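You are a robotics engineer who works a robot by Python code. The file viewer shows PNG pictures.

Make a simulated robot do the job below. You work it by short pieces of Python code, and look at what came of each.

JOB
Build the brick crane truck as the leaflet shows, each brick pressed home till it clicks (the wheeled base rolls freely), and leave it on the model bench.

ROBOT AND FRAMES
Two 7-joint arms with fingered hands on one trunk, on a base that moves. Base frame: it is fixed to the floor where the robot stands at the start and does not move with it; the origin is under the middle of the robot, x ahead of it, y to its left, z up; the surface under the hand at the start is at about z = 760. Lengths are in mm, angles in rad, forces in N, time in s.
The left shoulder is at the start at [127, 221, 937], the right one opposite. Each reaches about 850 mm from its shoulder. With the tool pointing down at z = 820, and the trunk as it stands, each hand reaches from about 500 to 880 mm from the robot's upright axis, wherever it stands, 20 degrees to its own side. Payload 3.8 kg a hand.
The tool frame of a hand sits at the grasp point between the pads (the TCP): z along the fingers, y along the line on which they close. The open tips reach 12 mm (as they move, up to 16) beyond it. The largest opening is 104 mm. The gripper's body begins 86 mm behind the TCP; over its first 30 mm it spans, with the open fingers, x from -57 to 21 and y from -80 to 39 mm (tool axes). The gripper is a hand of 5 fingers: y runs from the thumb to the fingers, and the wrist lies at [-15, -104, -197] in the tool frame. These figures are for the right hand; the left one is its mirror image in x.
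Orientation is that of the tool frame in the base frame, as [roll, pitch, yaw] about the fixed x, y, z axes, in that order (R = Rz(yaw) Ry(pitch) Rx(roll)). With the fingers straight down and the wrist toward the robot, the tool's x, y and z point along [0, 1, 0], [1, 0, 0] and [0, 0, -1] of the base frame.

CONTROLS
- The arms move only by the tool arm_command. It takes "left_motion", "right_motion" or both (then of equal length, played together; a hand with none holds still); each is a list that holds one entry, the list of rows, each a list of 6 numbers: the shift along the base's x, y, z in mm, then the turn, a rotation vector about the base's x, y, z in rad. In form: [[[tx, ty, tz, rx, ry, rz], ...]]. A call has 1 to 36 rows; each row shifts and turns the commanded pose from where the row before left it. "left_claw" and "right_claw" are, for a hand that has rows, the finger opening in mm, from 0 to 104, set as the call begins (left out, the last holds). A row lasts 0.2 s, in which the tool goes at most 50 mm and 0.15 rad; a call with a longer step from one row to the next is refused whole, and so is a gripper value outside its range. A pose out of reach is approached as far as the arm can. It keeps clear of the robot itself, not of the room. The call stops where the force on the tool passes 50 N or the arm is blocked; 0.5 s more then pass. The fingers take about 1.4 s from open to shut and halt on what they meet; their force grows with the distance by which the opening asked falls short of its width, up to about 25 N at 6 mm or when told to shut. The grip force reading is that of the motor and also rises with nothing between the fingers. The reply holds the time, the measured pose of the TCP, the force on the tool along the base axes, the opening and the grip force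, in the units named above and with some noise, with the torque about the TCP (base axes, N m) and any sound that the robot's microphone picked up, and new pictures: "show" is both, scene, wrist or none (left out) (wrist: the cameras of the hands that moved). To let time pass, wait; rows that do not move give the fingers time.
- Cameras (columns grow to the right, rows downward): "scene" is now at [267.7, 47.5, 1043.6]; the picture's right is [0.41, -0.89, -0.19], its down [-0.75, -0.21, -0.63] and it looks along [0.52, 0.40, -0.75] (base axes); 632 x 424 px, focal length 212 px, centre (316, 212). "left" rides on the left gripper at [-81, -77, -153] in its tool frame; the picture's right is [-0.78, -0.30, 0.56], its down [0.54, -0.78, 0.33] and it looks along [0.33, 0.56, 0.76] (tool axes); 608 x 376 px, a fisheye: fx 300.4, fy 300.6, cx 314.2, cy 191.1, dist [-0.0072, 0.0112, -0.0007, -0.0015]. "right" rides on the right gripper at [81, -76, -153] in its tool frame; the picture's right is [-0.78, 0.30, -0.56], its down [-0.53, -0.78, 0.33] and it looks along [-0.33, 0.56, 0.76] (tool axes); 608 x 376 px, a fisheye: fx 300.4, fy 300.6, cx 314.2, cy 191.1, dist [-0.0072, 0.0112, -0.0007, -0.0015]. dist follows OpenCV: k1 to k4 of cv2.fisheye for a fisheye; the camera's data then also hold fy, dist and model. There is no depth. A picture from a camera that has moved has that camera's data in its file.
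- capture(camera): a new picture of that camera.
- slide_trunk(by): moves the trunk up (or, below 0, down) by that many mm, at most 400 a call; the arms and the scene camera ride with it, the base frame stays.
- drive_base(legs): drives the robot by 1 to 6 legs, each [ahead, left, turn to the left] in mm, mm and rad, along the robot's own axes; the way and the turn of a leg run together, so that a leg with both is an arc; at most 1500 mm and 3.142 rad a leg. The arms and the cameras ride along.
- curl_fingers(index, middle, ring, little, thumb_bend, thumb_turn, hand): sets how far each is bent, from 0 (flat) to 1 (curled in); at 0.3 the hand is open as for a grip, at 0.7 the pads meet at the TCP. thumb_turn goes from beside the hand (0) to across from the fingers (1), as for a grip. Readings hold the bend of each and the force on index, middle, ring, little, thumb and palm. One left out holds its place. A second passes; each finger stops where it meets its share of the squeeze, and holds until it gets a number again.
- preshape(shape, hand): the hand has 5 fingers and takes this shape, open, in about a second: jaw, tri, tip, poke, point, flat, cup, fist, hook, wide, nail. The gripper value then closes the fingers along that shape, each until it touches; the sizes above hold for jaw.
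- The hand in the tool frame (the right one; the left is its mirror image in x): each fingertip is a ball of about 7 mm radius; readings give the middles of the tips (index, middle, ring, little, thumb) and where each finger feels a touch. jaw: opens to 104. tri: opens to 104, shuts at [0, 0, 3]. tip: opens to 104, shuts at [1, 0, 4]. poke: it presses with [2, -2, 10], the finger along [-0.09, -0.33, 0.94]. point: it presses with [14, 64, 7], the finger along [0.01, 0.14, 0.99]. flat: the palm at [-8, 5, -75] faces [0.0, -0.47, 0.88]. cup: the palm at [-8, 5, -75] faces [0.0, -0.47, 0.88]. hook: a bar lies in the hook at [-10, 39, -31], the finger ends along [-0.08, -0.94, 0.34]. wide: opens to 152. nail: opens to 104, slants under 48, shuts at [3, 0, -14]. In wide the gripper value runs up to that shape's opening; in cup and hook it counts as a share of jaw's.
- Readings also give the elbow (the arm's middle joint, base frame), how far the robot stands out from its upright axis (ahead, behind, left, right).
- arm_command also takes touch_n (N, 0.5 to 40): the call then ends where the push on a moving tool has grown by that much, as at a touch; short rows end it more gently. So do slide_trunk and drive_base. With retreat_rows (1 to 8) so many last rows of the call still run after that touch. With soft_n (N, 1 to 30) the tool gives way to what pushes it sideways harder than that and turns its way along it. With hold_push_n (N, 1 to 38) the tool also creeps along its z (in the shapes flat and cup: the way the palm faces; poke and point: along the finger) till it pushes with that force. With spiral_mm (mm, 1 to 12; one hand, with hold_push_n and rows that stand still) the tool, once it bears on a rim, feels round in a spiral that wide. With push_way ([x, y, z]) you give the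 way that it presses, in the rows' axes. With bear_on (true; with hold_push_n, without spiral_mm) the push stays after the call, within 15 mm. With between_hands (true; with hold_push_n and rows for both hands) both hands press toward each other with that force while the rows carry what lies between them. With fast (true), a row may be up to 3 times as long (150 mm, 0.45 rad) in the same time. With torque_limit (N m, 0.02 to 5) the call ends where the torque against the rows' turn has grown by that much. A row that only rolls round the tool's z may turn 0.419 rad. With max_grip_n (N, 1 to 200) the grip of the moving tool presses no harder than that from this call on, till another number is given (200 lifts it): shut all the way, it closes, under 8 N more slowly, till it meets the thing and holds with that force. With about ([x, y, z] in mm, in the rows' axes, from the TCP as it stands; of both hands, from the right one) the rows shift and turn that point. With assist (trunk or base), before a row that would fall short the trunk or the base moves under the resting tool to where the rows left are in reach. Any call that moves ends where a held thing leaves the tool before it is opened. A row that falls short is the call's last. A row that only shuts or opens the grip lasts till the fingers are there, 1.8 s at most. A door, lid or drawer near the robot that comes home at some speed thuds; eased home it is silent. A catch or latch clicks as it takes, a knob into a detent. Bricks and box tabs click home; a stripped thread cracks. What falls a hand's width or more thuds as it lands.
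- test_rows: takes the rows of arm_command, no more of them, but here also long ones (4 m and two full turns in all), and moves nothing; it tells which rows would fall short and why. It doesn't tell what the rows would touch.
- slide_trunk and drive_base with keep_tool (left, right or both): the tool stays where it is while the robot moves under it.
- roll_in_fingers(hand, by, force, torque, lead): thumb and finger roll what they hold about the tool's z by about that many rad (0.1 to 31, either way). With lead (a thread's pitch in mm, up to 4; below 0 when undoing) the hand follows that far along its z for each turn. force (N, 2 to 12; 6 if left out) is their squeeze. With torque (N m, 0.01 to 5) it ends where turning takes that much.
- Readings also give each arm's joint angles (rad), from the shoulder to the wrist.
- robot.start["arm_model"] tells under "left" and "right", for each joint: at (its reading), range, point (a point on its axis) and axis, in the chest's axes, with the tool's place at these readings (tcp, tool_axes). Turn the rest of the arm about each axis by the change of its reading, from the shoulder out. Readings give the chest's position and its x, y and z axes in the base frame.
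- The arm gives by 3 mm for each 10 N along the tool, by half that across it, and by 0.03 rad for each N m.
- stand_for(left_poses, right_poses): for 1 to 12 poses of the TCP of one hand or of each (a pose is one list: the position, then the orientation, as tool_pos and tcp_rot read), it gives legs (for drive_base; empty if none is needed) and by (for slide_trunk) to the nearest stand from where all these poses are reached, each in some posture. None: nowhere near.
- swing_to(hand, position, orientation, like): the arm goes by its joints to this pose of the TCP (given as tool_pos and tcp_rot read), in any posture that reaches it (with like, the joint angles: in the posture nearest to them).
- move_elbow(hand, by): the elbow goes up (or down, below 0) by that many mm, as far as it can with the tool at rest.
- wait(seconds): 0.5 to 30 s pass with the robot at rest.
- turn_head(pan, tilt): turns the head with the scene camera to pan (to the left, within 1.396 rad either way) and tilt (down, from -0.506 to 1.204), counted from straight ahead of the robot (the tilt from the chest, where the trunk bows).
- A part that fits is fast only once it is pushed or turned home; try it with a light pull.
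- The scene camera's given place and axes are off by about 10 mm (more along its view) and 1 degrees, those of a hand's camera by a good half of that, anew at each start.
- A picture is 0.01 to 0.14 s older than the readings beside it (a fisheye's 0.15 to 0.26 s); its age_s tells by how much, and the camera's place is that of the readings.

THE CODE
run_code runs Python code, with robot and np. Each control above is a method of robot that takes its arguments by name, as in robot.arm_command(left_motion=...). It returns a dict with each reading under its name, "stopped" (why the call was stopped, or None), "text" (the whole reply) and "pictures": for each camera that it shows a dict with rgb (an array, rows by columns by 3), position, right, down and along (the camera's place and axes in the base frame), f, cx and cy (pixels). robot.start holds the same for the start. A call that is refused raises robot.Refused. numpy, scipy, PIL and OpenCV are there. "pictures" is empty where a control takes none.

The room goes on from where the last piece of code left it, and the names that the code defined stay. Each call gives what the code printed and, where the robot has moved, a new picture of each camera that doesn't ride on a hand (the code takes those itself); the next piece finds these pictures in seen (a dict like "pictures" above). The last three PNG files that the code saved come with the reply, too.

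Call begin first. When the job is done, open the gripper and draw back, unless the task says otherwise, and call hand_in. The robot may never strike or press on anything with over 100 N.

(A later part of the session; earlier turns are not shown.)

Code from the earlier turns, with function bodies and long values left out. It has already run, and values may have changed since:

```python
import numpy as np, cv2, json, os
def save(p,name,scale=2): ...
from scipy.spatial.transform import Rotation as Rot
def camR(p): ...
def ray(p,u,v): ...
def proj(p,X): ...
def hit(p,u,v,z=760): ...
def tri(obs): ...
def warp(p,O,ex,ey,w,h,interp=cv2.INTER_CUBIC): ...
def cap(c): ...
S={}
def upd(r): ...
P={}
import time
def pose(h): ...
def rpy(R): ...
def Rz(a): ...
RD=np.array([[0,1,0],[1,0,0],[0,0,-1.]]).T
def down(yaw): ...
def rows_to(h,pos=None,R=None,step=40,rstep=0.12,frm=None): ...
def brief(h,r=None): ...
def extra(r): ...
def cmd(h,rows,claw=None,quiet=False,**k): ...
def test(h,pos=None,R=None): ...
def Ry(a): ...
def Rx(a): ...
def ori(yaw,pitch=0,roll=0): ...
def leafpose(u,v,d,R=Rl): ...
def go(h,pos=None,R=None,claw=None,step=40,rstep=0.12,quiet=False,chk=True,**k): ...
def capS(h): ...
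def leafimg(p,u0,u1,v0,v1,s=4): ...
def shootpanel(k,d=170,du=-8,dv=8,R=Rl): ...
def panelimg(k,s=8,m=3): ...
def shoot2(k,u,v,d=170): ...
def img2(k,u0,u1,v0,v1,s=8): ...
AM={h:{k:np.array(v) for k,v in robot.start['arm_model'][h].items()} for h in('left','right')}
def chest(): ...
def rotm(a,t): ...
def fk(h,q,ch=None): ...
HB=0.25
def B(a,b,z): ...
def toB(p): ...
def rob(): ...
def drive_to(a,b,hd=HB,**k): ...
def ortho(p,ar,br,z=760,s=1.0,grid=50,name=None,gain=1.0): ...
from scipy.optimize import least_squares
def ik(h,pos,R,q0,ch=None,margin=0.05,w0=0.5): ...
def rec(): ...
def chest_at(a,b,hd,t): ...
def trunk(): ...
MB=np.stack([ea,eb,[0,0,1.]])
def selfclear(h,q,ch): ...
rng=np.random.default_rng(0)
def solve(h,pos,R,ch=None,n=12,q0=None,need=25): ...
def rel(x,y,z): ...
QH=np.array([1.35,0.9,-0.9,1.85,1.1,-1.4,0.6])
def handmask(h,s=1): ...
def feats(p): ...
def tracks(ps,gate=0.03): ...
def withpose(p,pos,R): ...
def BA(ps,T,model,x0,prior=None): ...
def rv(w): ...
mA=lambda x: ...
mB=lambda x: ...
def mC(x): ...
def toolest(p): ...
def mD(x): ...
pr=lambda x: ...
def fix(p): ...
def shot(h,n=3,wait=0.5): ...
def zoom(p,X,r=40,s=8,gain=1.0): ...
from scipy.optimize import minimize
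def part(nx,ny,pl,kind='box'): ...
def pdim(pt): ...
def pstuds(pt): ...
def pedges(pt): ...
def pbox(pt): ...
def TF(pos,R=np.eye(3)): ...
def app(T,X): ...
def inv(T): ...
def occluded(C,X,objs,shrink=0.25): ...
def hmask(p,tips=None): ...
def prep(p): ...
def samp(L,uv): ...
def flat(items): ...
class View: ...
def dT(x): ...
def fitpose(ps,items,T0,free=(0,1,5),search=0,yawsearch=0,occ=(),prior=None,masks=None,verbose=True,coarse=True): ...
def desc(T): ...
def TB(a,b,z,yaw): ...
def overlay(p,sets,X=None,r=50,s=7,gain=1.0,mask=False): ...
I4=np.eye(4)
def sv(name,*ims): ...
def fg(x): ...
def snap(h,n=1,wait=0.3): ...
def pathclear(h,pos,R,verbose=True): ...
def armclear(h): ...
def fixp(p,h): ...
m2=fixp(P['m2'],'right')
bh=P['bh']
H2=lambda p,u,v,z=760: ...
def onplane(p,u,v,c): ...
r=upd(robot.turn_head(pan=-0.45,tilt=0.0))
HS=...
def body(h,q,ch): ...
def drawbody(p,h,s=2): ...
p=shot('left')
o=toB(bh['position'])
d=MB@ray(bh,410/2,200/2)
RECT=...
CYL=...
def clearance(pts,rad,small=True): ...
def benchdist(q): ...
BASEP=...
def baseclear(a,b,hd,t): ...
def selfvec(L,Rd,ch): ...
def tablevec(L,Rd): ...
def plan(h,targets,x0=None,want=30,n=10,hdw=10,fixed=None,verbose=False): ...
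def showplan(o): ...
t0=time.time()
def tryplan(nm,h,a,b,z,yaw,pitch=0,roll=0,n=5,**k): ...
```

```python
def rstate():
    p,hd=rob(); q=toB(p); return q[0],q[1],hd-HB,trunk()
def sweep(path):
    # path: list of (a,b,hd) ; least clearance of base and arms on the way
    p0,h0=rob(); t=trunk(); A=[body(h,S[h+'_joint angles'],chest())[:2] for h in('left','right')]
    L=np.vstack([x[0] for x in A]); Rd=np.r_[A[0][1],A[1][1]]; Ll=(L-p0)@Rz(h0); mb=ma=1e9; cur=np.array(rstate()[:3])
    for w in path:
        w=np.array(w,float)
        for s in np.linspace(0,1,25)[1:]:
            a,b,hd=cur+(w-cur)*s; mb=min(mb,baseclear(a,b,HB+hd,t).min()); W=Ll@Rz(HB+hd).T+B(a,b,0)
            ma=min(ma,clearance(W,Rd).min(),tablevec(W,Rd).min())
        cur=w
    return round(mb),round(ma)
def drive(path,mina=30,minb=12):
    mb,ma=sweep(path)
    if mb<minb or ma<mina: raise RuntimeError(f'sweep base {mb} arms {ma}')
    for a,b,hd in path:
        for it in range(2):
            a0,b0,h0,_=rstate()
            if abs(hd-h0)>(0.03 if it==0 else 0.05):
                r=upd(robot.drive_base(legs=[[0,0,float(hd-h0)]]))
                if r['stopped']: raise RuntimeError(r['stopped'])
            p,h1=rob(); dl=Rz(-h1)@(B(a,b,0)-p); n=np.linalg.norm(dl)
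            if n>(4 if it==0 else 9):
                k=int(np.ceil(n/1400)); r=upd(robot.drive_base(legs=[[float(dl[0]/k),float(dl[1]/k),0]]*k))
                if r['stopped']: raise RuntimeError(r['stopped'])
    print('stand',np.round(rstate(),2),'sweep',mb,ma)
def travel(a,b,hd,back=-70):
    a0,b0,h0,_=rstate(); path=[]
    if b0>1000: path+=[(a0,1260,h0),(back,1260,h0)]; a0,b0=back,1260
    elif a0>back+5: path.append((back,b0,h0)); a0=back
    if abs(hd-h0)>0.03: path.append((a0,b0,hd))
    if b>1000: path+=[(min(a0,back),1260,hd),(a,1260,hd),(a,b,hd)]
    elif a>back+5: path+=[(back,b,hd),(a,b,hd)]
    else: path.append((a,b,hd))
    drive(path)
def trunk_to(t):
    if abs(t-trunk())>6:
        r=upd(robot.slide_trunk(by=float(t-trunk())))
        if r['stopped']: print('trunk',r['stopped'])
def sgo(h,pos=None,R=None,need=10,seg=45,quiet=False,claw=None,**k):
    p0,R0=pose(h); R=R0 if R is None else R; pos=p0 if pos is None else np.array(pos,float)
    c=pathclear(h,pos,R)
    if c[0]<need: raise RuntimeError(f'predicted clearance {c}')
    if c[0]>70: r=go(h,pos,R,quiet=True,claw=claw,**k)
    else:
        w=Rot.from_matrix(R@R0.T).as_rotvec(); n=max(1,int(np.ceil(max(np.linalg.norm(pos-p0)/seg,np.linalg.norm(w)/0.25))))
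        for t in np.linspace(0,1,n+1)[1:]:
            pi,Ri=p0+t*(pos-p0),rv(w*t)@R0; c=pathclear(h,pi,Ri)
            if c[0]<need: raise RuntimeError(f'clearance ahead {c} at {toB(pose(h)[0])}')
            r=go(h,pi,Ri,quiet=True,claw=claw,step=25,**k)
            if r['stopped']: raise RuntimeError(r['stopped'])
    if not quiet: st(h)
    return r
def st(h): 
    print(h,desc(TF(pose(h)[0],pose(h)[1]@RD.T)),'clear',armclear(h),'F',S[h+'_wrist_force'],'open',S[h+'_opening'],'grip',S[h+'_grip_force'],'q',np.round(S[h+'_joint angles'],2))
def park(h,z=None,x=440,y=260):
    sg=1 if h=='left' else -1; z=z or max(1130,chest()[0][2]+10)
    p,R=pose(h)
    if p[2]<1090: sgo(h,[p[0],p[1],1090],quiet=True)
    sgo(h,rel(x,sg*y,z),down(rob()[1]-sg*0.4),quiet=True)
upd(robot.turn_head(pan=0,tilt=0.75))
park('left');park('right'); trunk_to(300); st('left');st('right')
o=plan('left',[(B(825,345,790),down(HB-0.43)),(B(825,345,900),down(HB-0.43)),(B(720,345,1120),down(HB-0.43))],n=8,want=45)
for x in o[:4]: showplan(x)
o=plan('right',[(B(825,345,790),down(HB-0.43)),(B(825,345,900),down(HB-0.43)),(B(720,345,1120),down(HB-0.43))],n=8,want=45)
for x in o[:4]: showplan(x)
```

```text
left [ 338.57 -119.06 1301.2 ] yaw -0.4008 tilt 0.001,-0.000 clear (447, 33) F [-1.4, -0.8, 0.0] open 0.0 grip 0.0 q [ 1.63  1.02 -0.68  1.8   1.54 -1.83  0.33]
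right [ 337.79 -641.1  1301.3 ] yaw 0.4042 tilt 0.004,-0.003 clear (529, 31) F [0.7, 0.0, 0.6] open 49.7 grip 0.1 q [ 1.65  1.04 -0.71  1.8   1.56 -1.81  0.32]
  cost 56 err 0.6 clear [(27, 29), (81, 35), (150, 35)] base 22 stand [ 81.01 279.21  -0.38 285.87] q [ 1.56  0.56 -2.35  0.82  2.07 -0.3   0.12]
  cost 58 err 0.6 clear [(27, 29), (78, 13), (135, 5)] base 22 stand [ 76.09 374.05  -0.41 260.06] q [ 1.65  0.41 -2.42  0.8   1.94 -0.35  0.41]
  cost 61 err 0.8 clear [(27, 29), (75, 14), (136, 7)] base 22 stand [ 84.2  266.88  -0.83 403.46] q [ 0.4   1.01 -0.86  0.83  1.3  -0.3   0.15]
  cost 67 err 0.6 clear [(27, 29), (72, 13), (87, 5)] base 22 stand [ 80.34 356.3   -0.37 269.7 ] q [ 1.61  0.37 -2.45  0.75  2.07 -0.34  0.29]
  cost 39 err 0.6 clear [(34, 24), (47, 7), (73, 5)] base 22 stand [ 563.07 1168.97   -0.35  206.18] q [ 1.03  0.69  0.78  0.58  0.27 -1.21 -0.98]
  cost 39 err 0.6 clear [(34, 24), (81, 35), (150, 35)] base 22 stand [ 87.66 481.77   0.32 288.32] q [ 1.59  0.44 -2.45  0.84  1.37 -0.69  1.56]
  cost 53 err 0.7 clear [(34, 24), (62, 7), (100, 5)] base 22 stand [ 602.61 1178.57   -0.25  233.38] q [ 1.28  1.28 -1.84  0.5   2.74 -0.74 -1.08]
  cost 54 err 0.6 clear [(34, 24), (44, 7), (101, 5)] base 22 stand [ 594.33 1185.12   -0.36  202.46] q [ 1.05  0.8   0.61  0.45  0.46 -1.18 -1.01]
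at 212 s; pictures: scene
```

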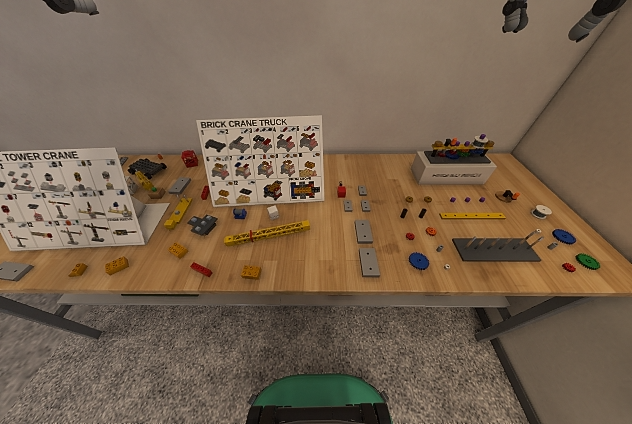

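```python
sgo('right',rel(400,-400,1130),down(HB+1.2),quiet=True); sgo('right',rel(380,-400,1050),ori(HB+2.0,0.3))
ims=[]
for t in(400,300,200):
    trunk_to(t); rec()
    p=shot('right',1); c=rel(-100,0,1100); hd=rob()[1]
    im=warp(p,c,Rz(hd)@[1.0,0,0],[0,0,-1.0],450,600).copy(); im=(255*(im/255.)**0.6).astype(np.uint8)
    for a in range(-100,350,50):
        cv2.putText(im,str(a),(a+90,12),0,0.4,(0,255,255),1)
        for z in range(500,1100,50): cv2.circle(im,(a+100,1100-z),1,(0,255,255),-1)
    for z in range(500,1100,50): cv2.putText(im,str(z),(0,1100-z),0,0.4,(0,255,255),1)
    ims.append(im); print(Rz(-hd)@(p['position']-rob()[0]))
sv('a.png',*ims)
```

```text
right [ 277.96 -780.43 1051.1 ] yaw 2.0026 tilt -0.004,-0.301 clear (386, 23) F [0.5, -0.7, -0.2] open 49.7 grip 0.1 q [ 1.08  1.26 -0.88  1.27  2.29 -2.02 -1.79]
[ 400.     -26.767 1327.5      0.011] [506.0, 367.0, 514.0, 599.0]
[ 353.771 -533.074 1267.578]
[ 300.     -11.704 1230.1      0.064] [506.0, 367.0, 511.0, 599.0]
[ 354.796 -532.518 1167.98 ]
[ 200.      20.477 1125.6      0.172] [507.0, 367.0, 527.0, 600.0]
[ 353.373 -532.584 1068.748]
at 223 s; pictures: scene, a.png
```

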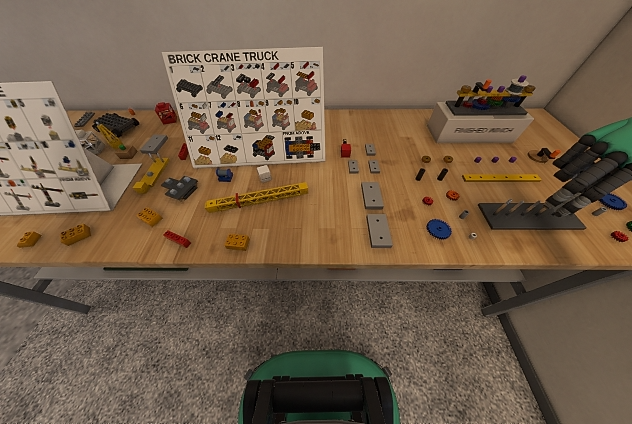

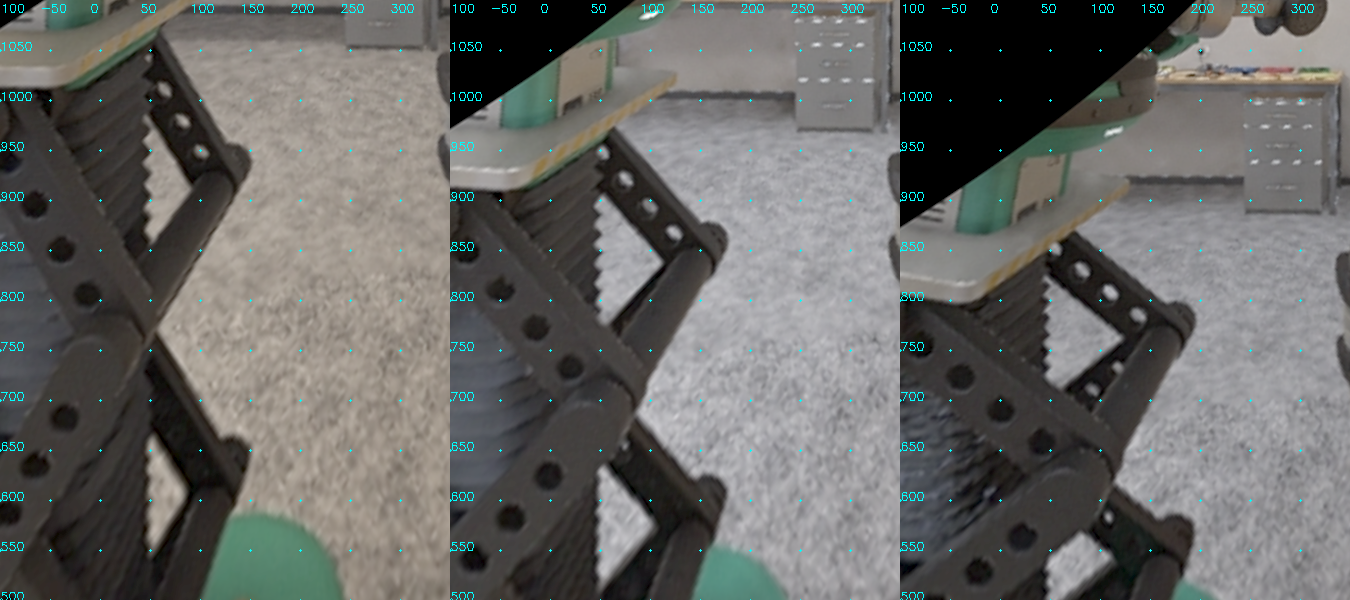

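```python
sgo('right',rel(400,-400,1130),down(HB+1.0),quiet=True); park('right'); trunk_to(400)
upd(robot.preshape(shape='tri',hand='left'))
travel(85,267,-0.75)
upd(robot.turn_head(pan=0.75,tilt=0.8))
st('left')
sgo('left',B(720,345,1130),down(HB-0.43))
p=shot('left'); P['b1']=p; save(p,'a.png')
```

```text
Traceback (most recent call last):
  File "code41", line 4, in <module>
    travel(85,267,-0.75)
    ~~~~~~^^^^^^^^^^^^^^
  File "code39", line 37, in travel
    drive(path)
    ~~~~~^^^^^^
  File "code39", line 27, in drive
    if r['stopped']: raise RuntimeError(r['stopped'])
                     ^^^^^^^^^^^^^^^^^^^^^^^^^^^^^^^^
RuntimeError: stopped in leg 1: the robot was blocked (the scanner: something stands in the base's way); the commanded pose is now the measured one
at 245 s; pictures: scene
```

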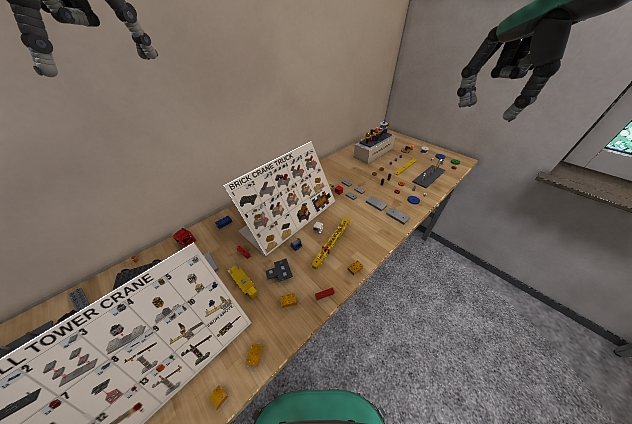

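```python
print(np.round(rstate(),2),baseclear(*rstate()[:2],rob()[1],trunk()).round(), S['stands out'])
r=upd(robot.turn_head(pan=0.75,tilt=1.1)); save(r['pictures']['scene'],'a.png',1.5)
```

```text
[ 47.34 265.85  -0.77 400.  ] [  59.  150.  241.  137.  332.  363.  551.  245.  447.  183.   93.   69.  133.  250.  381.  528.  662.  696.  619.  499.  385.  295.  309.  660.  567.  540.
  601.  714.  843.  991. 1130. 1169. 1095.  978.  866.  774.  657.  750.  844.  732.  933.  952. 1146.  837. 1045.] [517.0, 361.0, 505.0, 537.0]
at 247 s; pictures: scene, a.png
```

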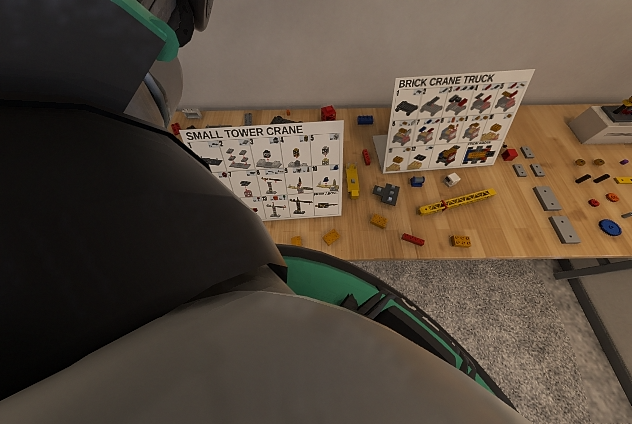

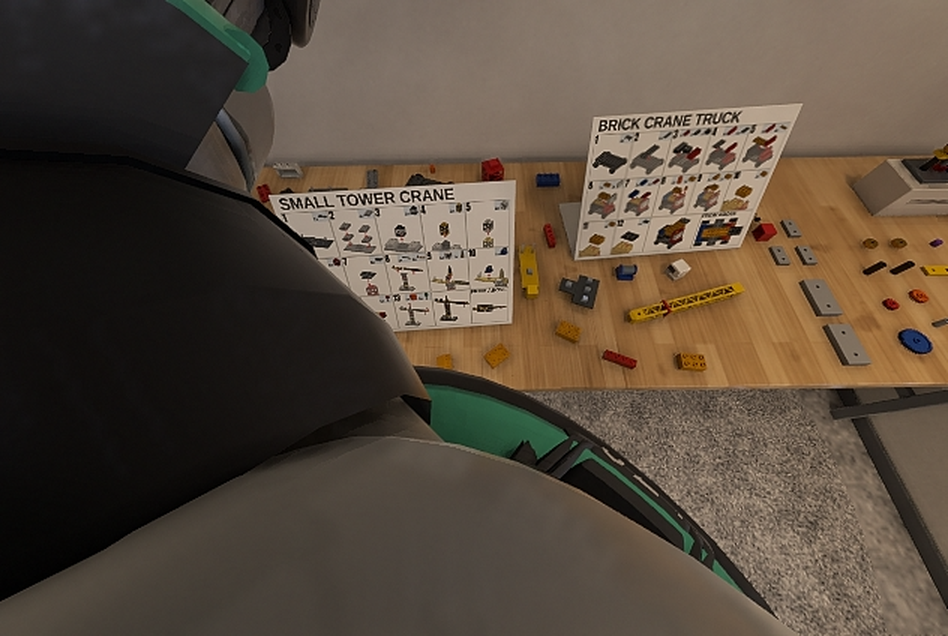

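```python
BASEP=np.array([[240,0],[236,262],[60,272],[-100,275],[-316,262],[-316,-262],[-100,-275],[60,-272],[236,-262]],float)
def baseclear(a,b,hd,t):
    Rr=Rz(hd-HB)[:2,:2]; kx=210-0.24*t; rx=-300; w=140 if t<150 else 110
    K=np.array([[kx,105],[kx,0],[kx,-105],[66,w],[66,-w],[rx,110],[rx,-110],[-150,w],[-150,-w]])@Rr.T+[a,b]; Pb=BASEP@Rr.T+[a,b]
    c1=benchdist(K)
    da=408+0.03*Pb[:,1]-Pb[:,0]; db=Pb[:,1]-865; c2=np.hypot(np.maximum(da,0),np.maximum(db,0))+np.minimum(np.maximum(da,db),0)
    leg=Rr.T@(np.array([345,835.])-[a,b]); c3=max(abs(leg[0]+38)-278,abs(leg[1])-275)-45
    c4=880-np.r_[Pb[:,0],K[:,0]]
    return np.r_[c1,c2,c3,c4]
print(baseclear(*rstate()[:2],rob()[1],trunk()).min())
tg=[(B(825,345,790),down(HB-0.43)),(B(825,345,900),down(HB-0.43)),(B(720,345,1120),down(HB-0.43))]
for h,hd in(('left',-1.45),('left',-1.2),('left',-0.2),('left',0),('right',0.2)):
    o=plan(h,tg,n=4,want=40,fixed={2:hd}); print(h,hd)
    for x in o[:2]: showplan(x)
```

```text
17.671049278577527
left -1.45
  cost 35 err 0.4 clear [(27, 29), (76, 13), (135, 7)] base 92 stand [-22.4  443.64  -1.45 262.18] q [ 1.77  1.82 -2.36  1.01  1.8  -0.34  0.23]
  cost 35 err 0.4 clear [(27, 29), (81, 14), (136, 7)] base 94 stand [-26.47 463.25  -1.45 259.46] q [ 1.76  1.77 -2.38  0.98  1.83 -0.35  0.25]
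left -1.2
  cost 28 err 0.4 clear [(26, 29), (81, 35), (127, 5)] base 22 stand [ 69.97 583.14  -1.2  257.14] q [ 0.95  1.34 -1.26  1.26  0.92 -0.71  1.06]
  cost 29 err 0.4 clear [(27, 29), (81, 35), (150, 35)] base 102 stand [-15.12 397.62  -1.2  242.24] q [ 0.83  1.62 -1.39  1.1   1.73 -0.36  0.33]
left -0.2
  cost 1479 err 5.2 clear [(-5, 7), (36, 7), (89, 5)] base 16 stand [ 53.99 453.8   -0.2   30.4 ] q [ 2.02  0.35 -1.29  1.13  1.1  -1.22  0.56]
  cost 1479 err 5.2 clear [(-5, 7), (36, 7), (88, 5)] base 16 stand [ 53.82 452.63  -0.2   29.81] q [ 2.03  0.35 -1.3   1.13  1.11 -1.22  0.56]
left 0
  cost 231 err 2.0 clear [(16, 14), (64, 14), (151, 35)] base 21 stand [ 97.26 223.27  -0.   208.9 ] q [ 1.79  0.18 -2.45  0.72  2.46 -0.45 -0.21]
  cost 236 err 2.0 clear [(16, 14), (65, 14), (110, 7)] base 21 stand [ 97.   222.92  -0.   207.82] q [ 1.79  0.18 -2.45  0.73  2.46 -0.45 -0.21]
right 0.2
  cost 20 err 0.4 clear [(34, 24), (81, 35), (150, 35)] base 22 stand [ 98.22 503.56   0.2  254.63] q [ 1.71  0.39 -2.44  0.93  1.37 -0.72  1.53]
  cost 27 err 0.4 clear [(33, 24), (77, 14), (150, 35)] base 22 stand [ 93.98 529.37   0.2  256.3 ] q [ 1.7   0.43 -2.45  0.91  1.38 -0.69  1.48]
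at 247 s; pictures: none, as the robot has not moved
```

```python
drive([(-90,266,-0.77),(-90,266,-1.2),(-90,430,-1.2),(20,430,-1.2)],minb=10)
trunk_to(280)
upd(robot.turn_head(pan=0.9,tilt=0.6))
st('left')
sgo('left',B(500,380,1200),down(HB-0.6))
sgo('left',B(720,345,1130),down(HB-0.43))
p=shot('left'); P['b1']=p; save(p,'a.png')
```

```text
stand [ 17.22 429.6   -1.2  400.  ] sweep 23 236
left [ 417.61  116.5  1282.3 ] yaw -1.5988 tilt 0.002,0.001 clear (116, 6) F [0.3, -0.3, 0.1] open 101.6 grip 0.1 q [ 1.48  0.86 -0.4   1.82  1.38 -2.01  0.32]
left [ 498.91  378.33 1199.7 ] yaw -0.6048 tilt -0.000,0.000 clear (198, 33) F [-0.2, 0.0, 0.4] open 101.6 grip 0.1 q [ 1.64  2.3  -0.75  2.44  1.76 -1.61  0.78]
left [ 721.39  345.05 1131.9 ] yaw -0.4248 tilt -0.004,-0.002 clear (161, 35) F [-0.6, 1.0, 0.0] open 101.6 grip 0.2 q [ 1.39  2.01 -1.04  1.83  1.37 -1.29  0.66]
at 263 s; pictures: scene, a.png
```

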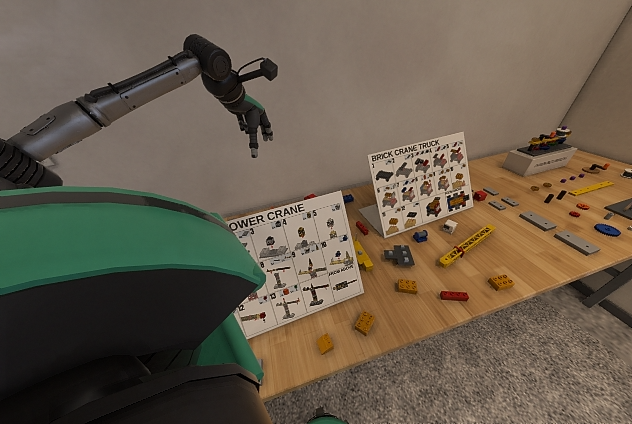

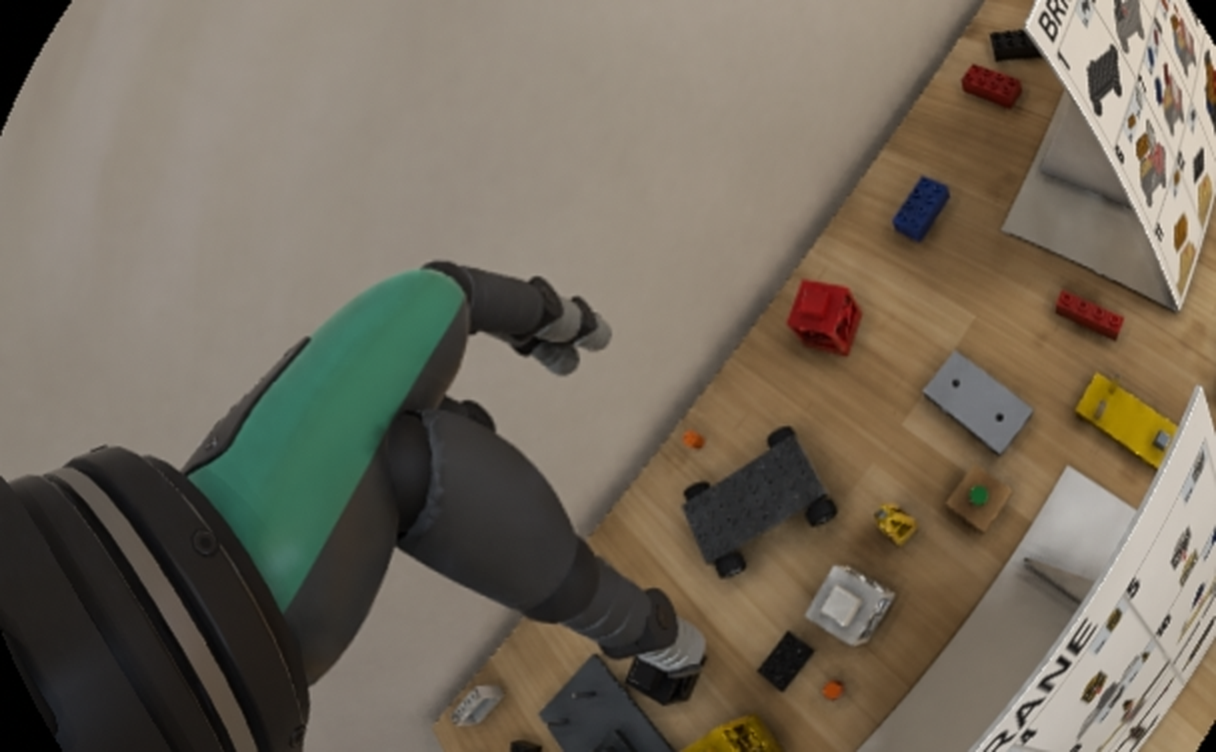

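```python
b1=P['b1']
sgo('left',B(810,400,960),down(HB-0.43))
p=shot('left'); P['b2']=p; save(p,'a.png')
for nm,u1,u2 in[('mastW top',(843,603),(549,707)),('cabR top',(817,303),(738,667)),('peak',(912,513),(622,741)),('orange dome',(833,690),(447,684))]:
    X,e=tri([(b1,u1[0]/2,u1[1]/2),(m2,u2[0]/2,u2[1]/2)]); print(nm,toB(X),e)
bs=part(8,4,1.5)
sv('b.png',ortho(p,(740,920),(250,450),z=790,s=4,grid=20,gain=2),ortho(b1,(740,920),(250,400),z=790,s=4,grid=20,gain=2))
```

```text
left [810.15 400.83 960.1 ] yaw -0.4248 tilt 0.006,0.003 clear (119, 27) F [0.5, 0.2, -0.1] open 101.6 grip 0.0 q [ 1.3   1.96 -1.5   1.52  1.42 -0.73  0.48]
mastW top [699.375 374.921 825.936] [array([-1.4, -1.1]), array([-0.9,  1.2])]
cabR top [889.57  179.413 792.447] [array([1.5, 1.2]), array([ 1.2, -1. ])]
peak [708.827 289.407 824.732] [array([-5.9, -3.8]), array([-3.3,  4.6])]
orange dome [663.792 445.601 771.492] [array([-0.9, -0.7]), array([-0.6,  0.8])]
at 265 s; pictures: scene, a.png, b.png
```

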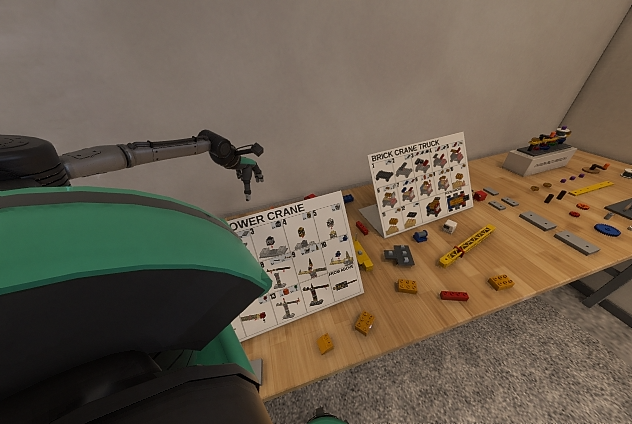

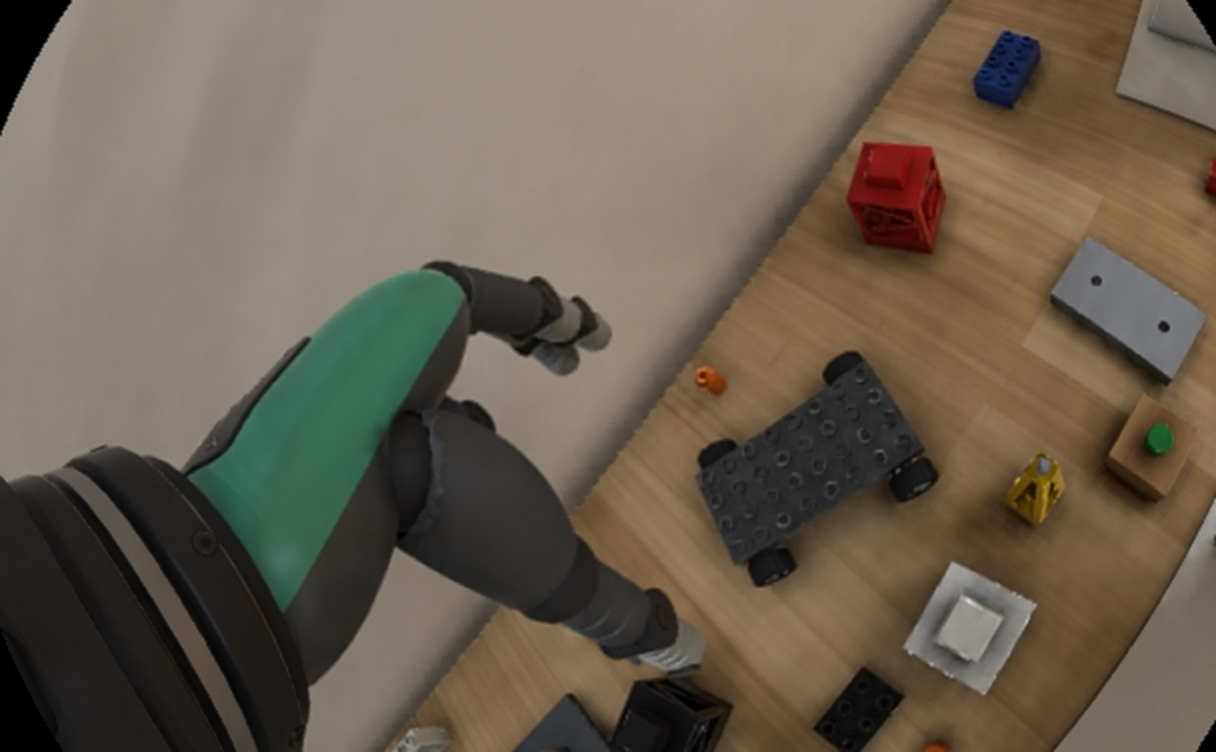

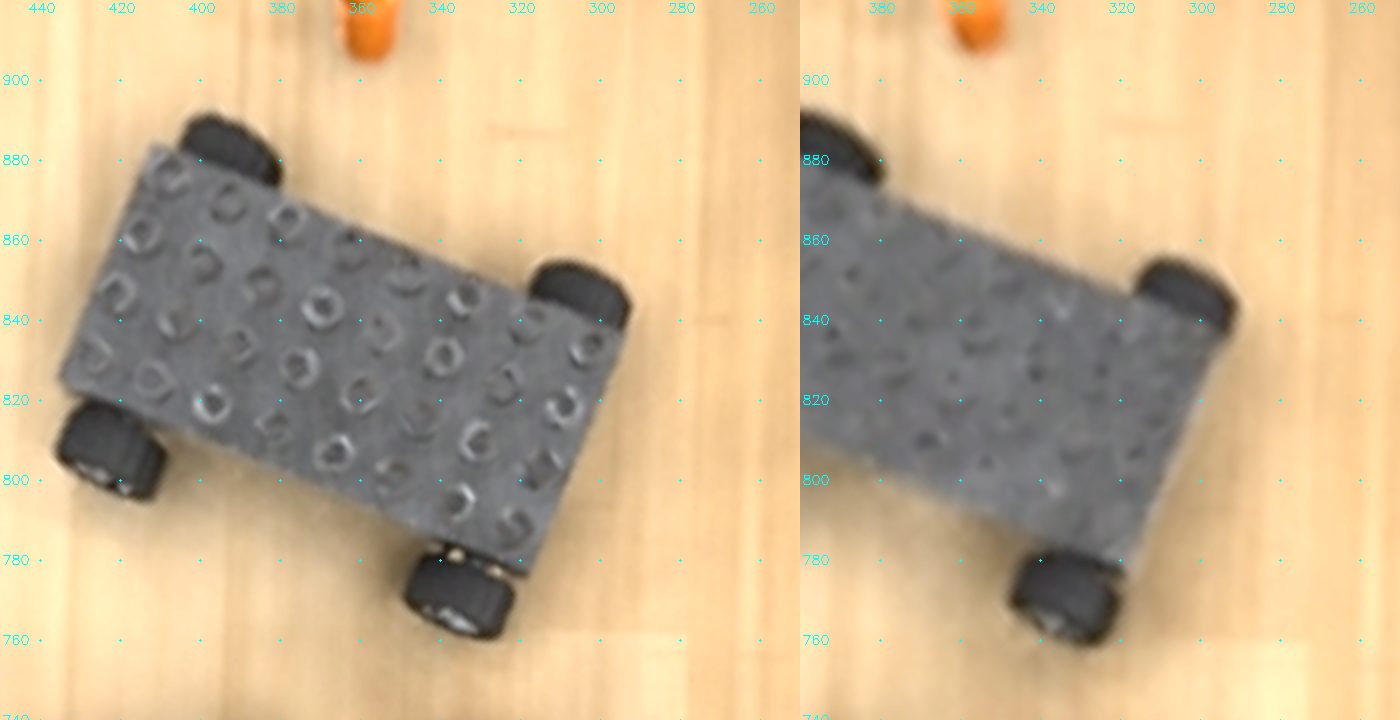

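```python
def fitpose(ps,items,T0,free=(0,1,5),search=0,yawsearch=0,occ=(),prior=None,masks=None,verbose=True,coarse=True):
    T=T0.copy(); free=list(free)
    def mk(T): return [View(p,items,T,occ,None if masks is None else masks[i]) for i,p in enumerate(ps)]
    V=mk(T)
    if search:
        best=(-1e9,T)
        for yw in (np.arange(-yawsearch,yawsearch+1e-6,0.05) if yawsearch else [0]):
            for x in np.arange(-search,search+.1,1.5):
                for y in np.arange(-search,search+.1,1.5):
                    Tt=T@dT([x,y,0,0,0,yw*40]); sc=sum(v.score(Tt,1.2) for v in V)
                    if sc>best[0]: best=(sc,Tt)
        T=best[1]
    for sg,stp in(((1.2,0.8),) if coarse else ())+((0.0,0.4),(0.0,0.15)):
        V=mk(T)
        def f(y):
            x=np.zeros(6);x[free]=y; Tt=T@dT(x); c=-sum(v.score(Tt,sg) for v in V)
            return c+(prior(Tt) if prior else 0)
        n=len(free); r=minimize(f,np.zeros(n),method='Nelder-Mead',options=dict(initial_simplex=np.vstack([np.zeros(n),np.eye(n)*stp]),xatol=0.01,fatol=0.01,maxfev=150*n))
        x=np.zeros(6);x[free]=r.x; T=T@dT(x)
    q=[float(round(v.score(T)/max(v.w.sum(),1),2)) for v in V]
    if verbose: print('fit',desc(T),'q',q,'n',[int(v.ok.sum()) for v in V])
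    return T
Tb=fitpose([P['b2']],[(bs,I4)],TB(830,364,780.4,1.17),search=4,yawsearch=0.05)
Tb=fitpose([P['b2'],b1,m2],[(bs,I4)],Tb,free=(0,1,2,5))
CYL['mastW']=(697,372,36,828); CYL['peak']=(706,295,18,850)
yaw=np.arctan2(Tb[1,0],Tb[0,0])-np.pi/2
sgo('left',np.r_[Tb[:2,3],860],down(yaw),claw=92)
p=shot('left'); P['b3']=p
Tb=fitpose([P['b2'],p],[(bs,I4)],Tb,free=(0,1,2,5)); fitpose([p],[(bs,I4)],Tb,free=(0,1,2,5))
sv('a.png',overlay(p,[([(bs,I4)],Tb)],r=110,s=4,gain=1.7,mask=True)); print(S['left_fingertips'])
```

```text
fit [831.13 364.68 780.4 ] yaw 1.1816 tilt 0.000,0.000 q [0.91] n [1402]
fit [830.59 364.88 783.47] yaw 1.1825 tilt 0.000,0.000 q [0.81, 0.5, 0.38] n [1402, 1402, 1402]
left [831.1  365.24 860.2 ] yaw -0.3908 tilt 0.000,-0.001 clear (76, 35) F [-1.2, 0.2, 0.0] open 90.8 grip 0.0 q [ 1.21  1.7  -1.65  1.3   1.35 -0.51  0.66]
fit [829.86 364.68 782.24] yaw 1.1825 tilt 0.000,0.000 q [0.89, 1.09] n [1402, 1275]
fit [829.57 364.72 781.98] yaw 1.1845 tilt 0.000,0.000 q [1.16] n [1274]
[[-9.0, 53.2, 3.8], [9.6, 52.5, 4.2], [24.9, -6.9, -54.5], [37.5, -8.3, -62.8], [0.5, -55.1, 3.1]]
at 267 s; pictures: scene, a.png
```

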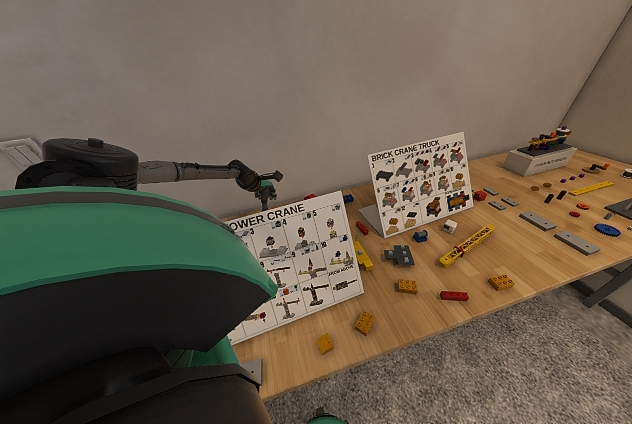

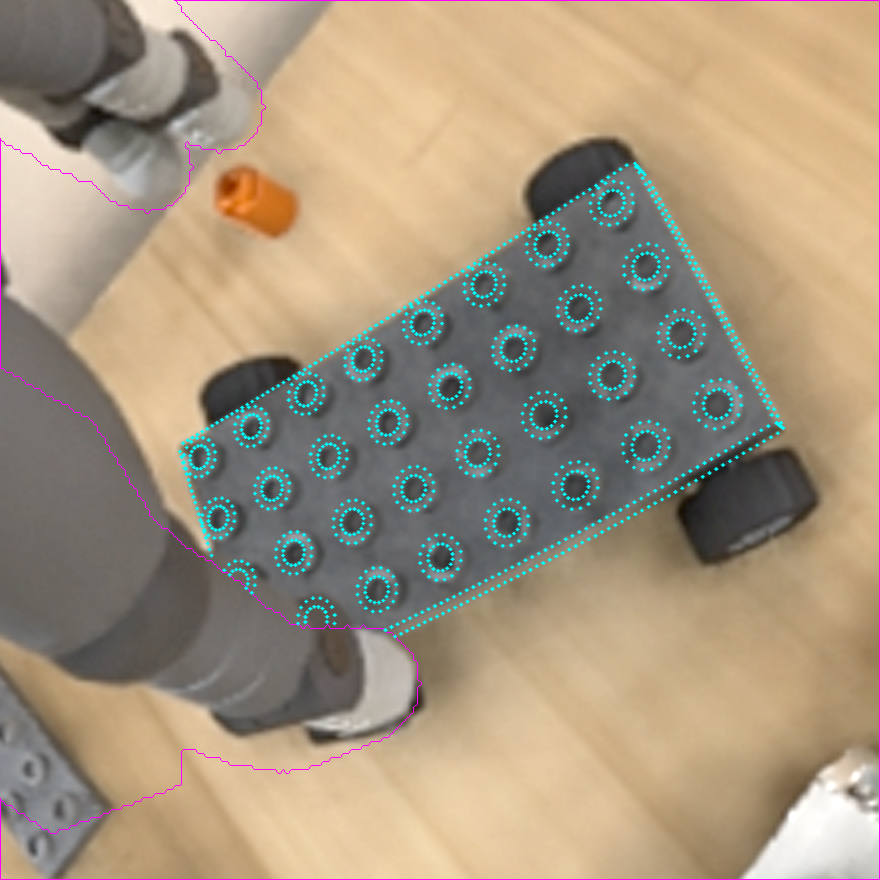

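```python
yaw=np.arctan2(Tb[1,0],Tb[0,0])-np.pi/2
sgo('left',np.r_[Tb[:2,3],820],down(yaw))
sgo('left',np.r_[Tb[:2,3],790],down(yaw),touch_n=6)
r=cmd('left',[[0]*6]*6,claw=50,max_grip_n=14); print(S['left_finger forces'],S['left_fingertips'])
r=cmd('left',[[0,0,5,0,0,0]]*4+[[0]*6]*3)
p=shot('left'); save(p,'a.png'); st('left')
```

```text
left [829.13 365.22 819.2 ] yaw -0.3908 tilt 0.000,-0.001 clear (53, 35) F [-0.7, 0.0, -0.1] open 90.8 grip 0.0 q [ 1.14  1.63 -1.71  1.24  1.34 -0.4   0.73]
left [828.25 363.8  789.7 ] yaw -0.3838 tilt 0.000,0.003 clear (48, 34) F [-0.1, 0.3, 0.2] open 90.8 grip 0.1 q [ 1.1   1.56 -1.74  1.16  1.34 -0.34  0.79]
left pos [712.7, 557.4, 789.4] rpy [-3.141, 0.0, 1.437] F [0.6, 0.1, 0.3] open 57.2 grip 14.5 t 271.1  ['left_mean force: [0.36, 0.26, -0.11]', 'left_touch: [[-8.9, 32.1, 4.0], [8.0, 31.9, 4.2], -, -, [-0.1, -32.3, 3.1]]', 'right_mean force: [0.1, 0.14, -0.15]', "left joints allow a turn about the tool's z of: [0.0, -1.571]", 'stops so far: 1']
[7.2, 6.6, 0.0, 0.0, 13.9, 0.1] [[-7.8, 37.4, 4.8], [7.8, 36.8, 4.0], [25.1, -6.1, -63.4], [37.6, -5.7, -70.5], [0.2, -37.4, 3.4]]
left pos [713.5, 558.3, 810.2] rpy [-3.141, 0.001, 1.438] F [0.5, 0.3, -0.4] open 57.2 grip 13.7 t 272.6  ['left_mean force: [0.16, 0.07, -0.94]', 'left_touch: [[-7.7, 32.3, 4.2], [8.0, 32.1, 4.4], -, -, [-0.5, -32.4, 3.3]]', 'right_mean force: [-0.33, 0.12, 0.05]', "left joints allow a turn about the tool's z of: [0.0, -1.571]", 'stops so far: 1']
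left [829.47 364.52 810.1 ] yaw -0.3828 tilt -0.001,0.001 clear (52, 35) F [-0.5, -0.1, -1.6] open 57.2 grip 14.1 q [ 1.12  1.61 -1.71  1.22  1.33 -0.38  0.76]
at 273 s; pictures: scene, a.png
```

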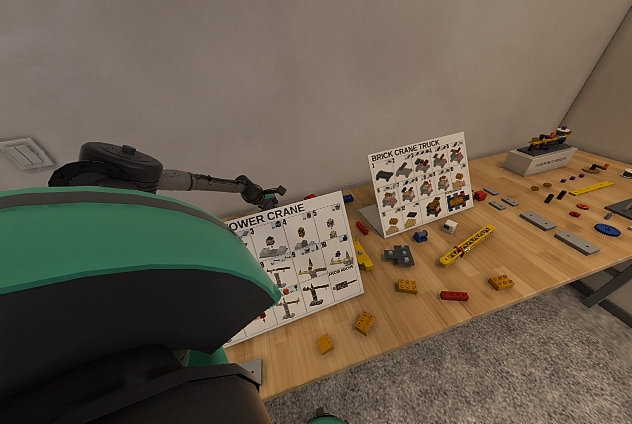

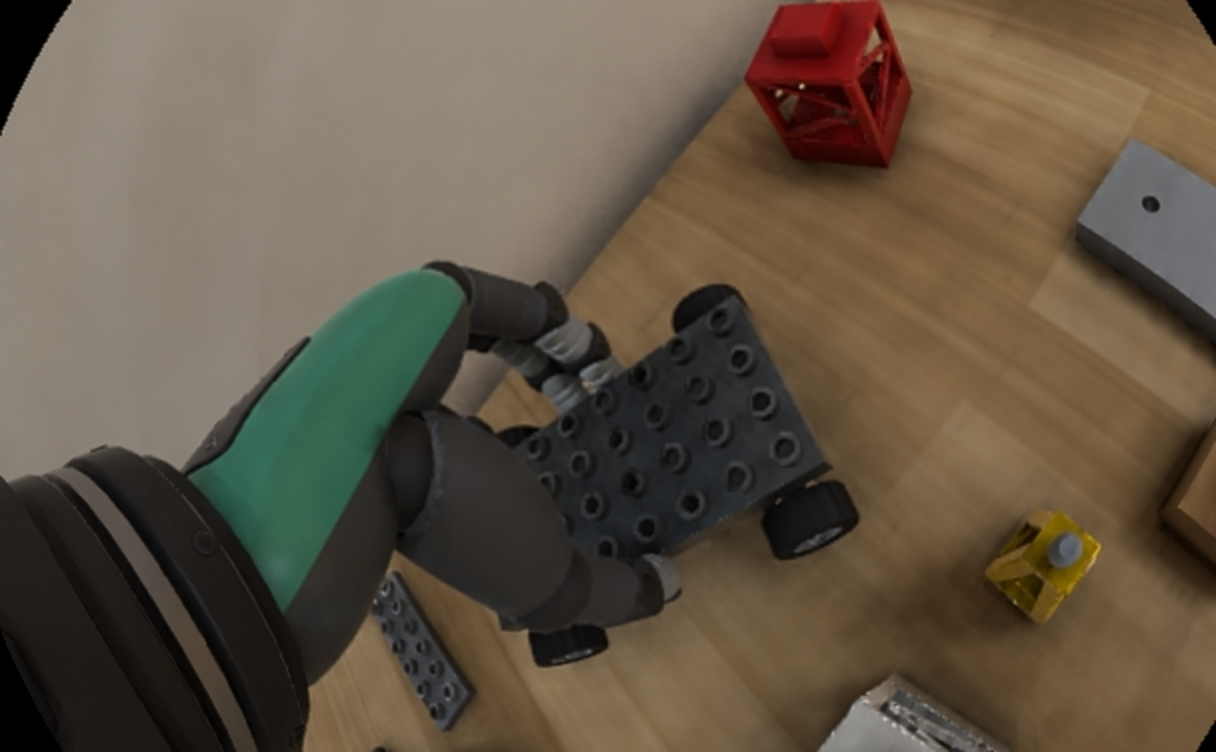

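```python
p0=toB(pose('left')[0])
sgo('left',B(830,365,900),quiet=True); P['b4']=shot('left')
sgo('left',B(790,365,1130),quiet=True)
sgo('left',B(500,300,1180),down(HB-0.9),quiet=True); park('left'); st('left')
BS=(-220,-300,0)
travel(*BS); upd(robot.turn_head(pan=-0.1,tilt=0.6))
trunk_to(150)
sgo('right',rel(400,-420,1050),down(HB+0.2),quiet=True)
sgo('left',B(375,-380,860),down(HB-0.03))
p=shot('left'); save(p,'a.png')
```

```text
left [ 423.02  117.91 1217.  ] yaw -1.6018 tilt 0.000,0.000 clear (131, 5) F [-0.7, -0.3, -0.7] open 40.4 grip 0.0 q [ 1.59  1.24 -0.84  1.98  1.61 -1.58  0.33]
Traceback (most recent call last):
  File "code48", line 7, in <module>
    travel(*BS); upd(robot.turn_head(pan=-0.1,tilt=0.6))
    ~~~~~~^^^^^
  File "code39", line 37, in travel
    drive(path)
    ~~~~~^^^^^^
  File "code39", line 27, in drive
    if r['stopped']: raise RuntimeError(r['stopped'])
                     ^^^^^^^^^^^^^^^^^^^^^^^^^^^^^^^^
RuntimeError: stopped in leg 1: the held thing left the tool; the commanded pose is now the measured one
at 282 s; pictures: scene
```

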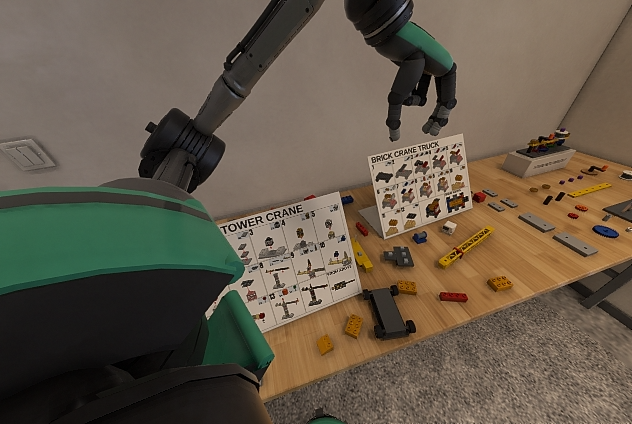

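```python
print(np.round(rstate(),2)); st('left')
p=P['b4']; T1=fitpose([p],[(bs,I4)],TF(p['tool'][0]+[0,0,-8],Rz(HB+1.185)),free=range(6)); print(p['tips'],toB(p['tool'][0]))
sv('a.png',overlay(p,[([(bs,I4)],T1)],r=110,s=4,gain=1.7))
r=upd(robot.turn_head(pan=0.5,tilt=0.85)); save(r['pictures']['scene'],'b.png')
p=shot('left'); P['f1']=p; ortho(p,(250,800),(-250,450),s=1.6,name='c.png')
```

```text
[ 18.35 431.99  -1.2  281.  ]
left [ 422.68  117.79 1216.9 ] yaw -1.6018 tilt -0.001,0.000 clear (131, 5) F [0.3, 0.4, -0.4] open 48.3 grip 0.0 q [ 1.59  1.25 -0.84  1.98  1.61 -1.58  0.33]
fit [829.48 366.92 894.55] yaw 1.1664 tilt -0.023,0.013 q [1.29] n [877]
[[ -8.7  36.5   3.6]
 [  8.3  36.6   3.8]
 [ 24.8  -3.4 -65.3]
 [ 37.6  -6.6 -71. ]
 [  0.8 -36.7   2.2]] [829.35  366.067 902.4  ]
at 284 s; pictures: scene, a.png, b.png, c.png
```

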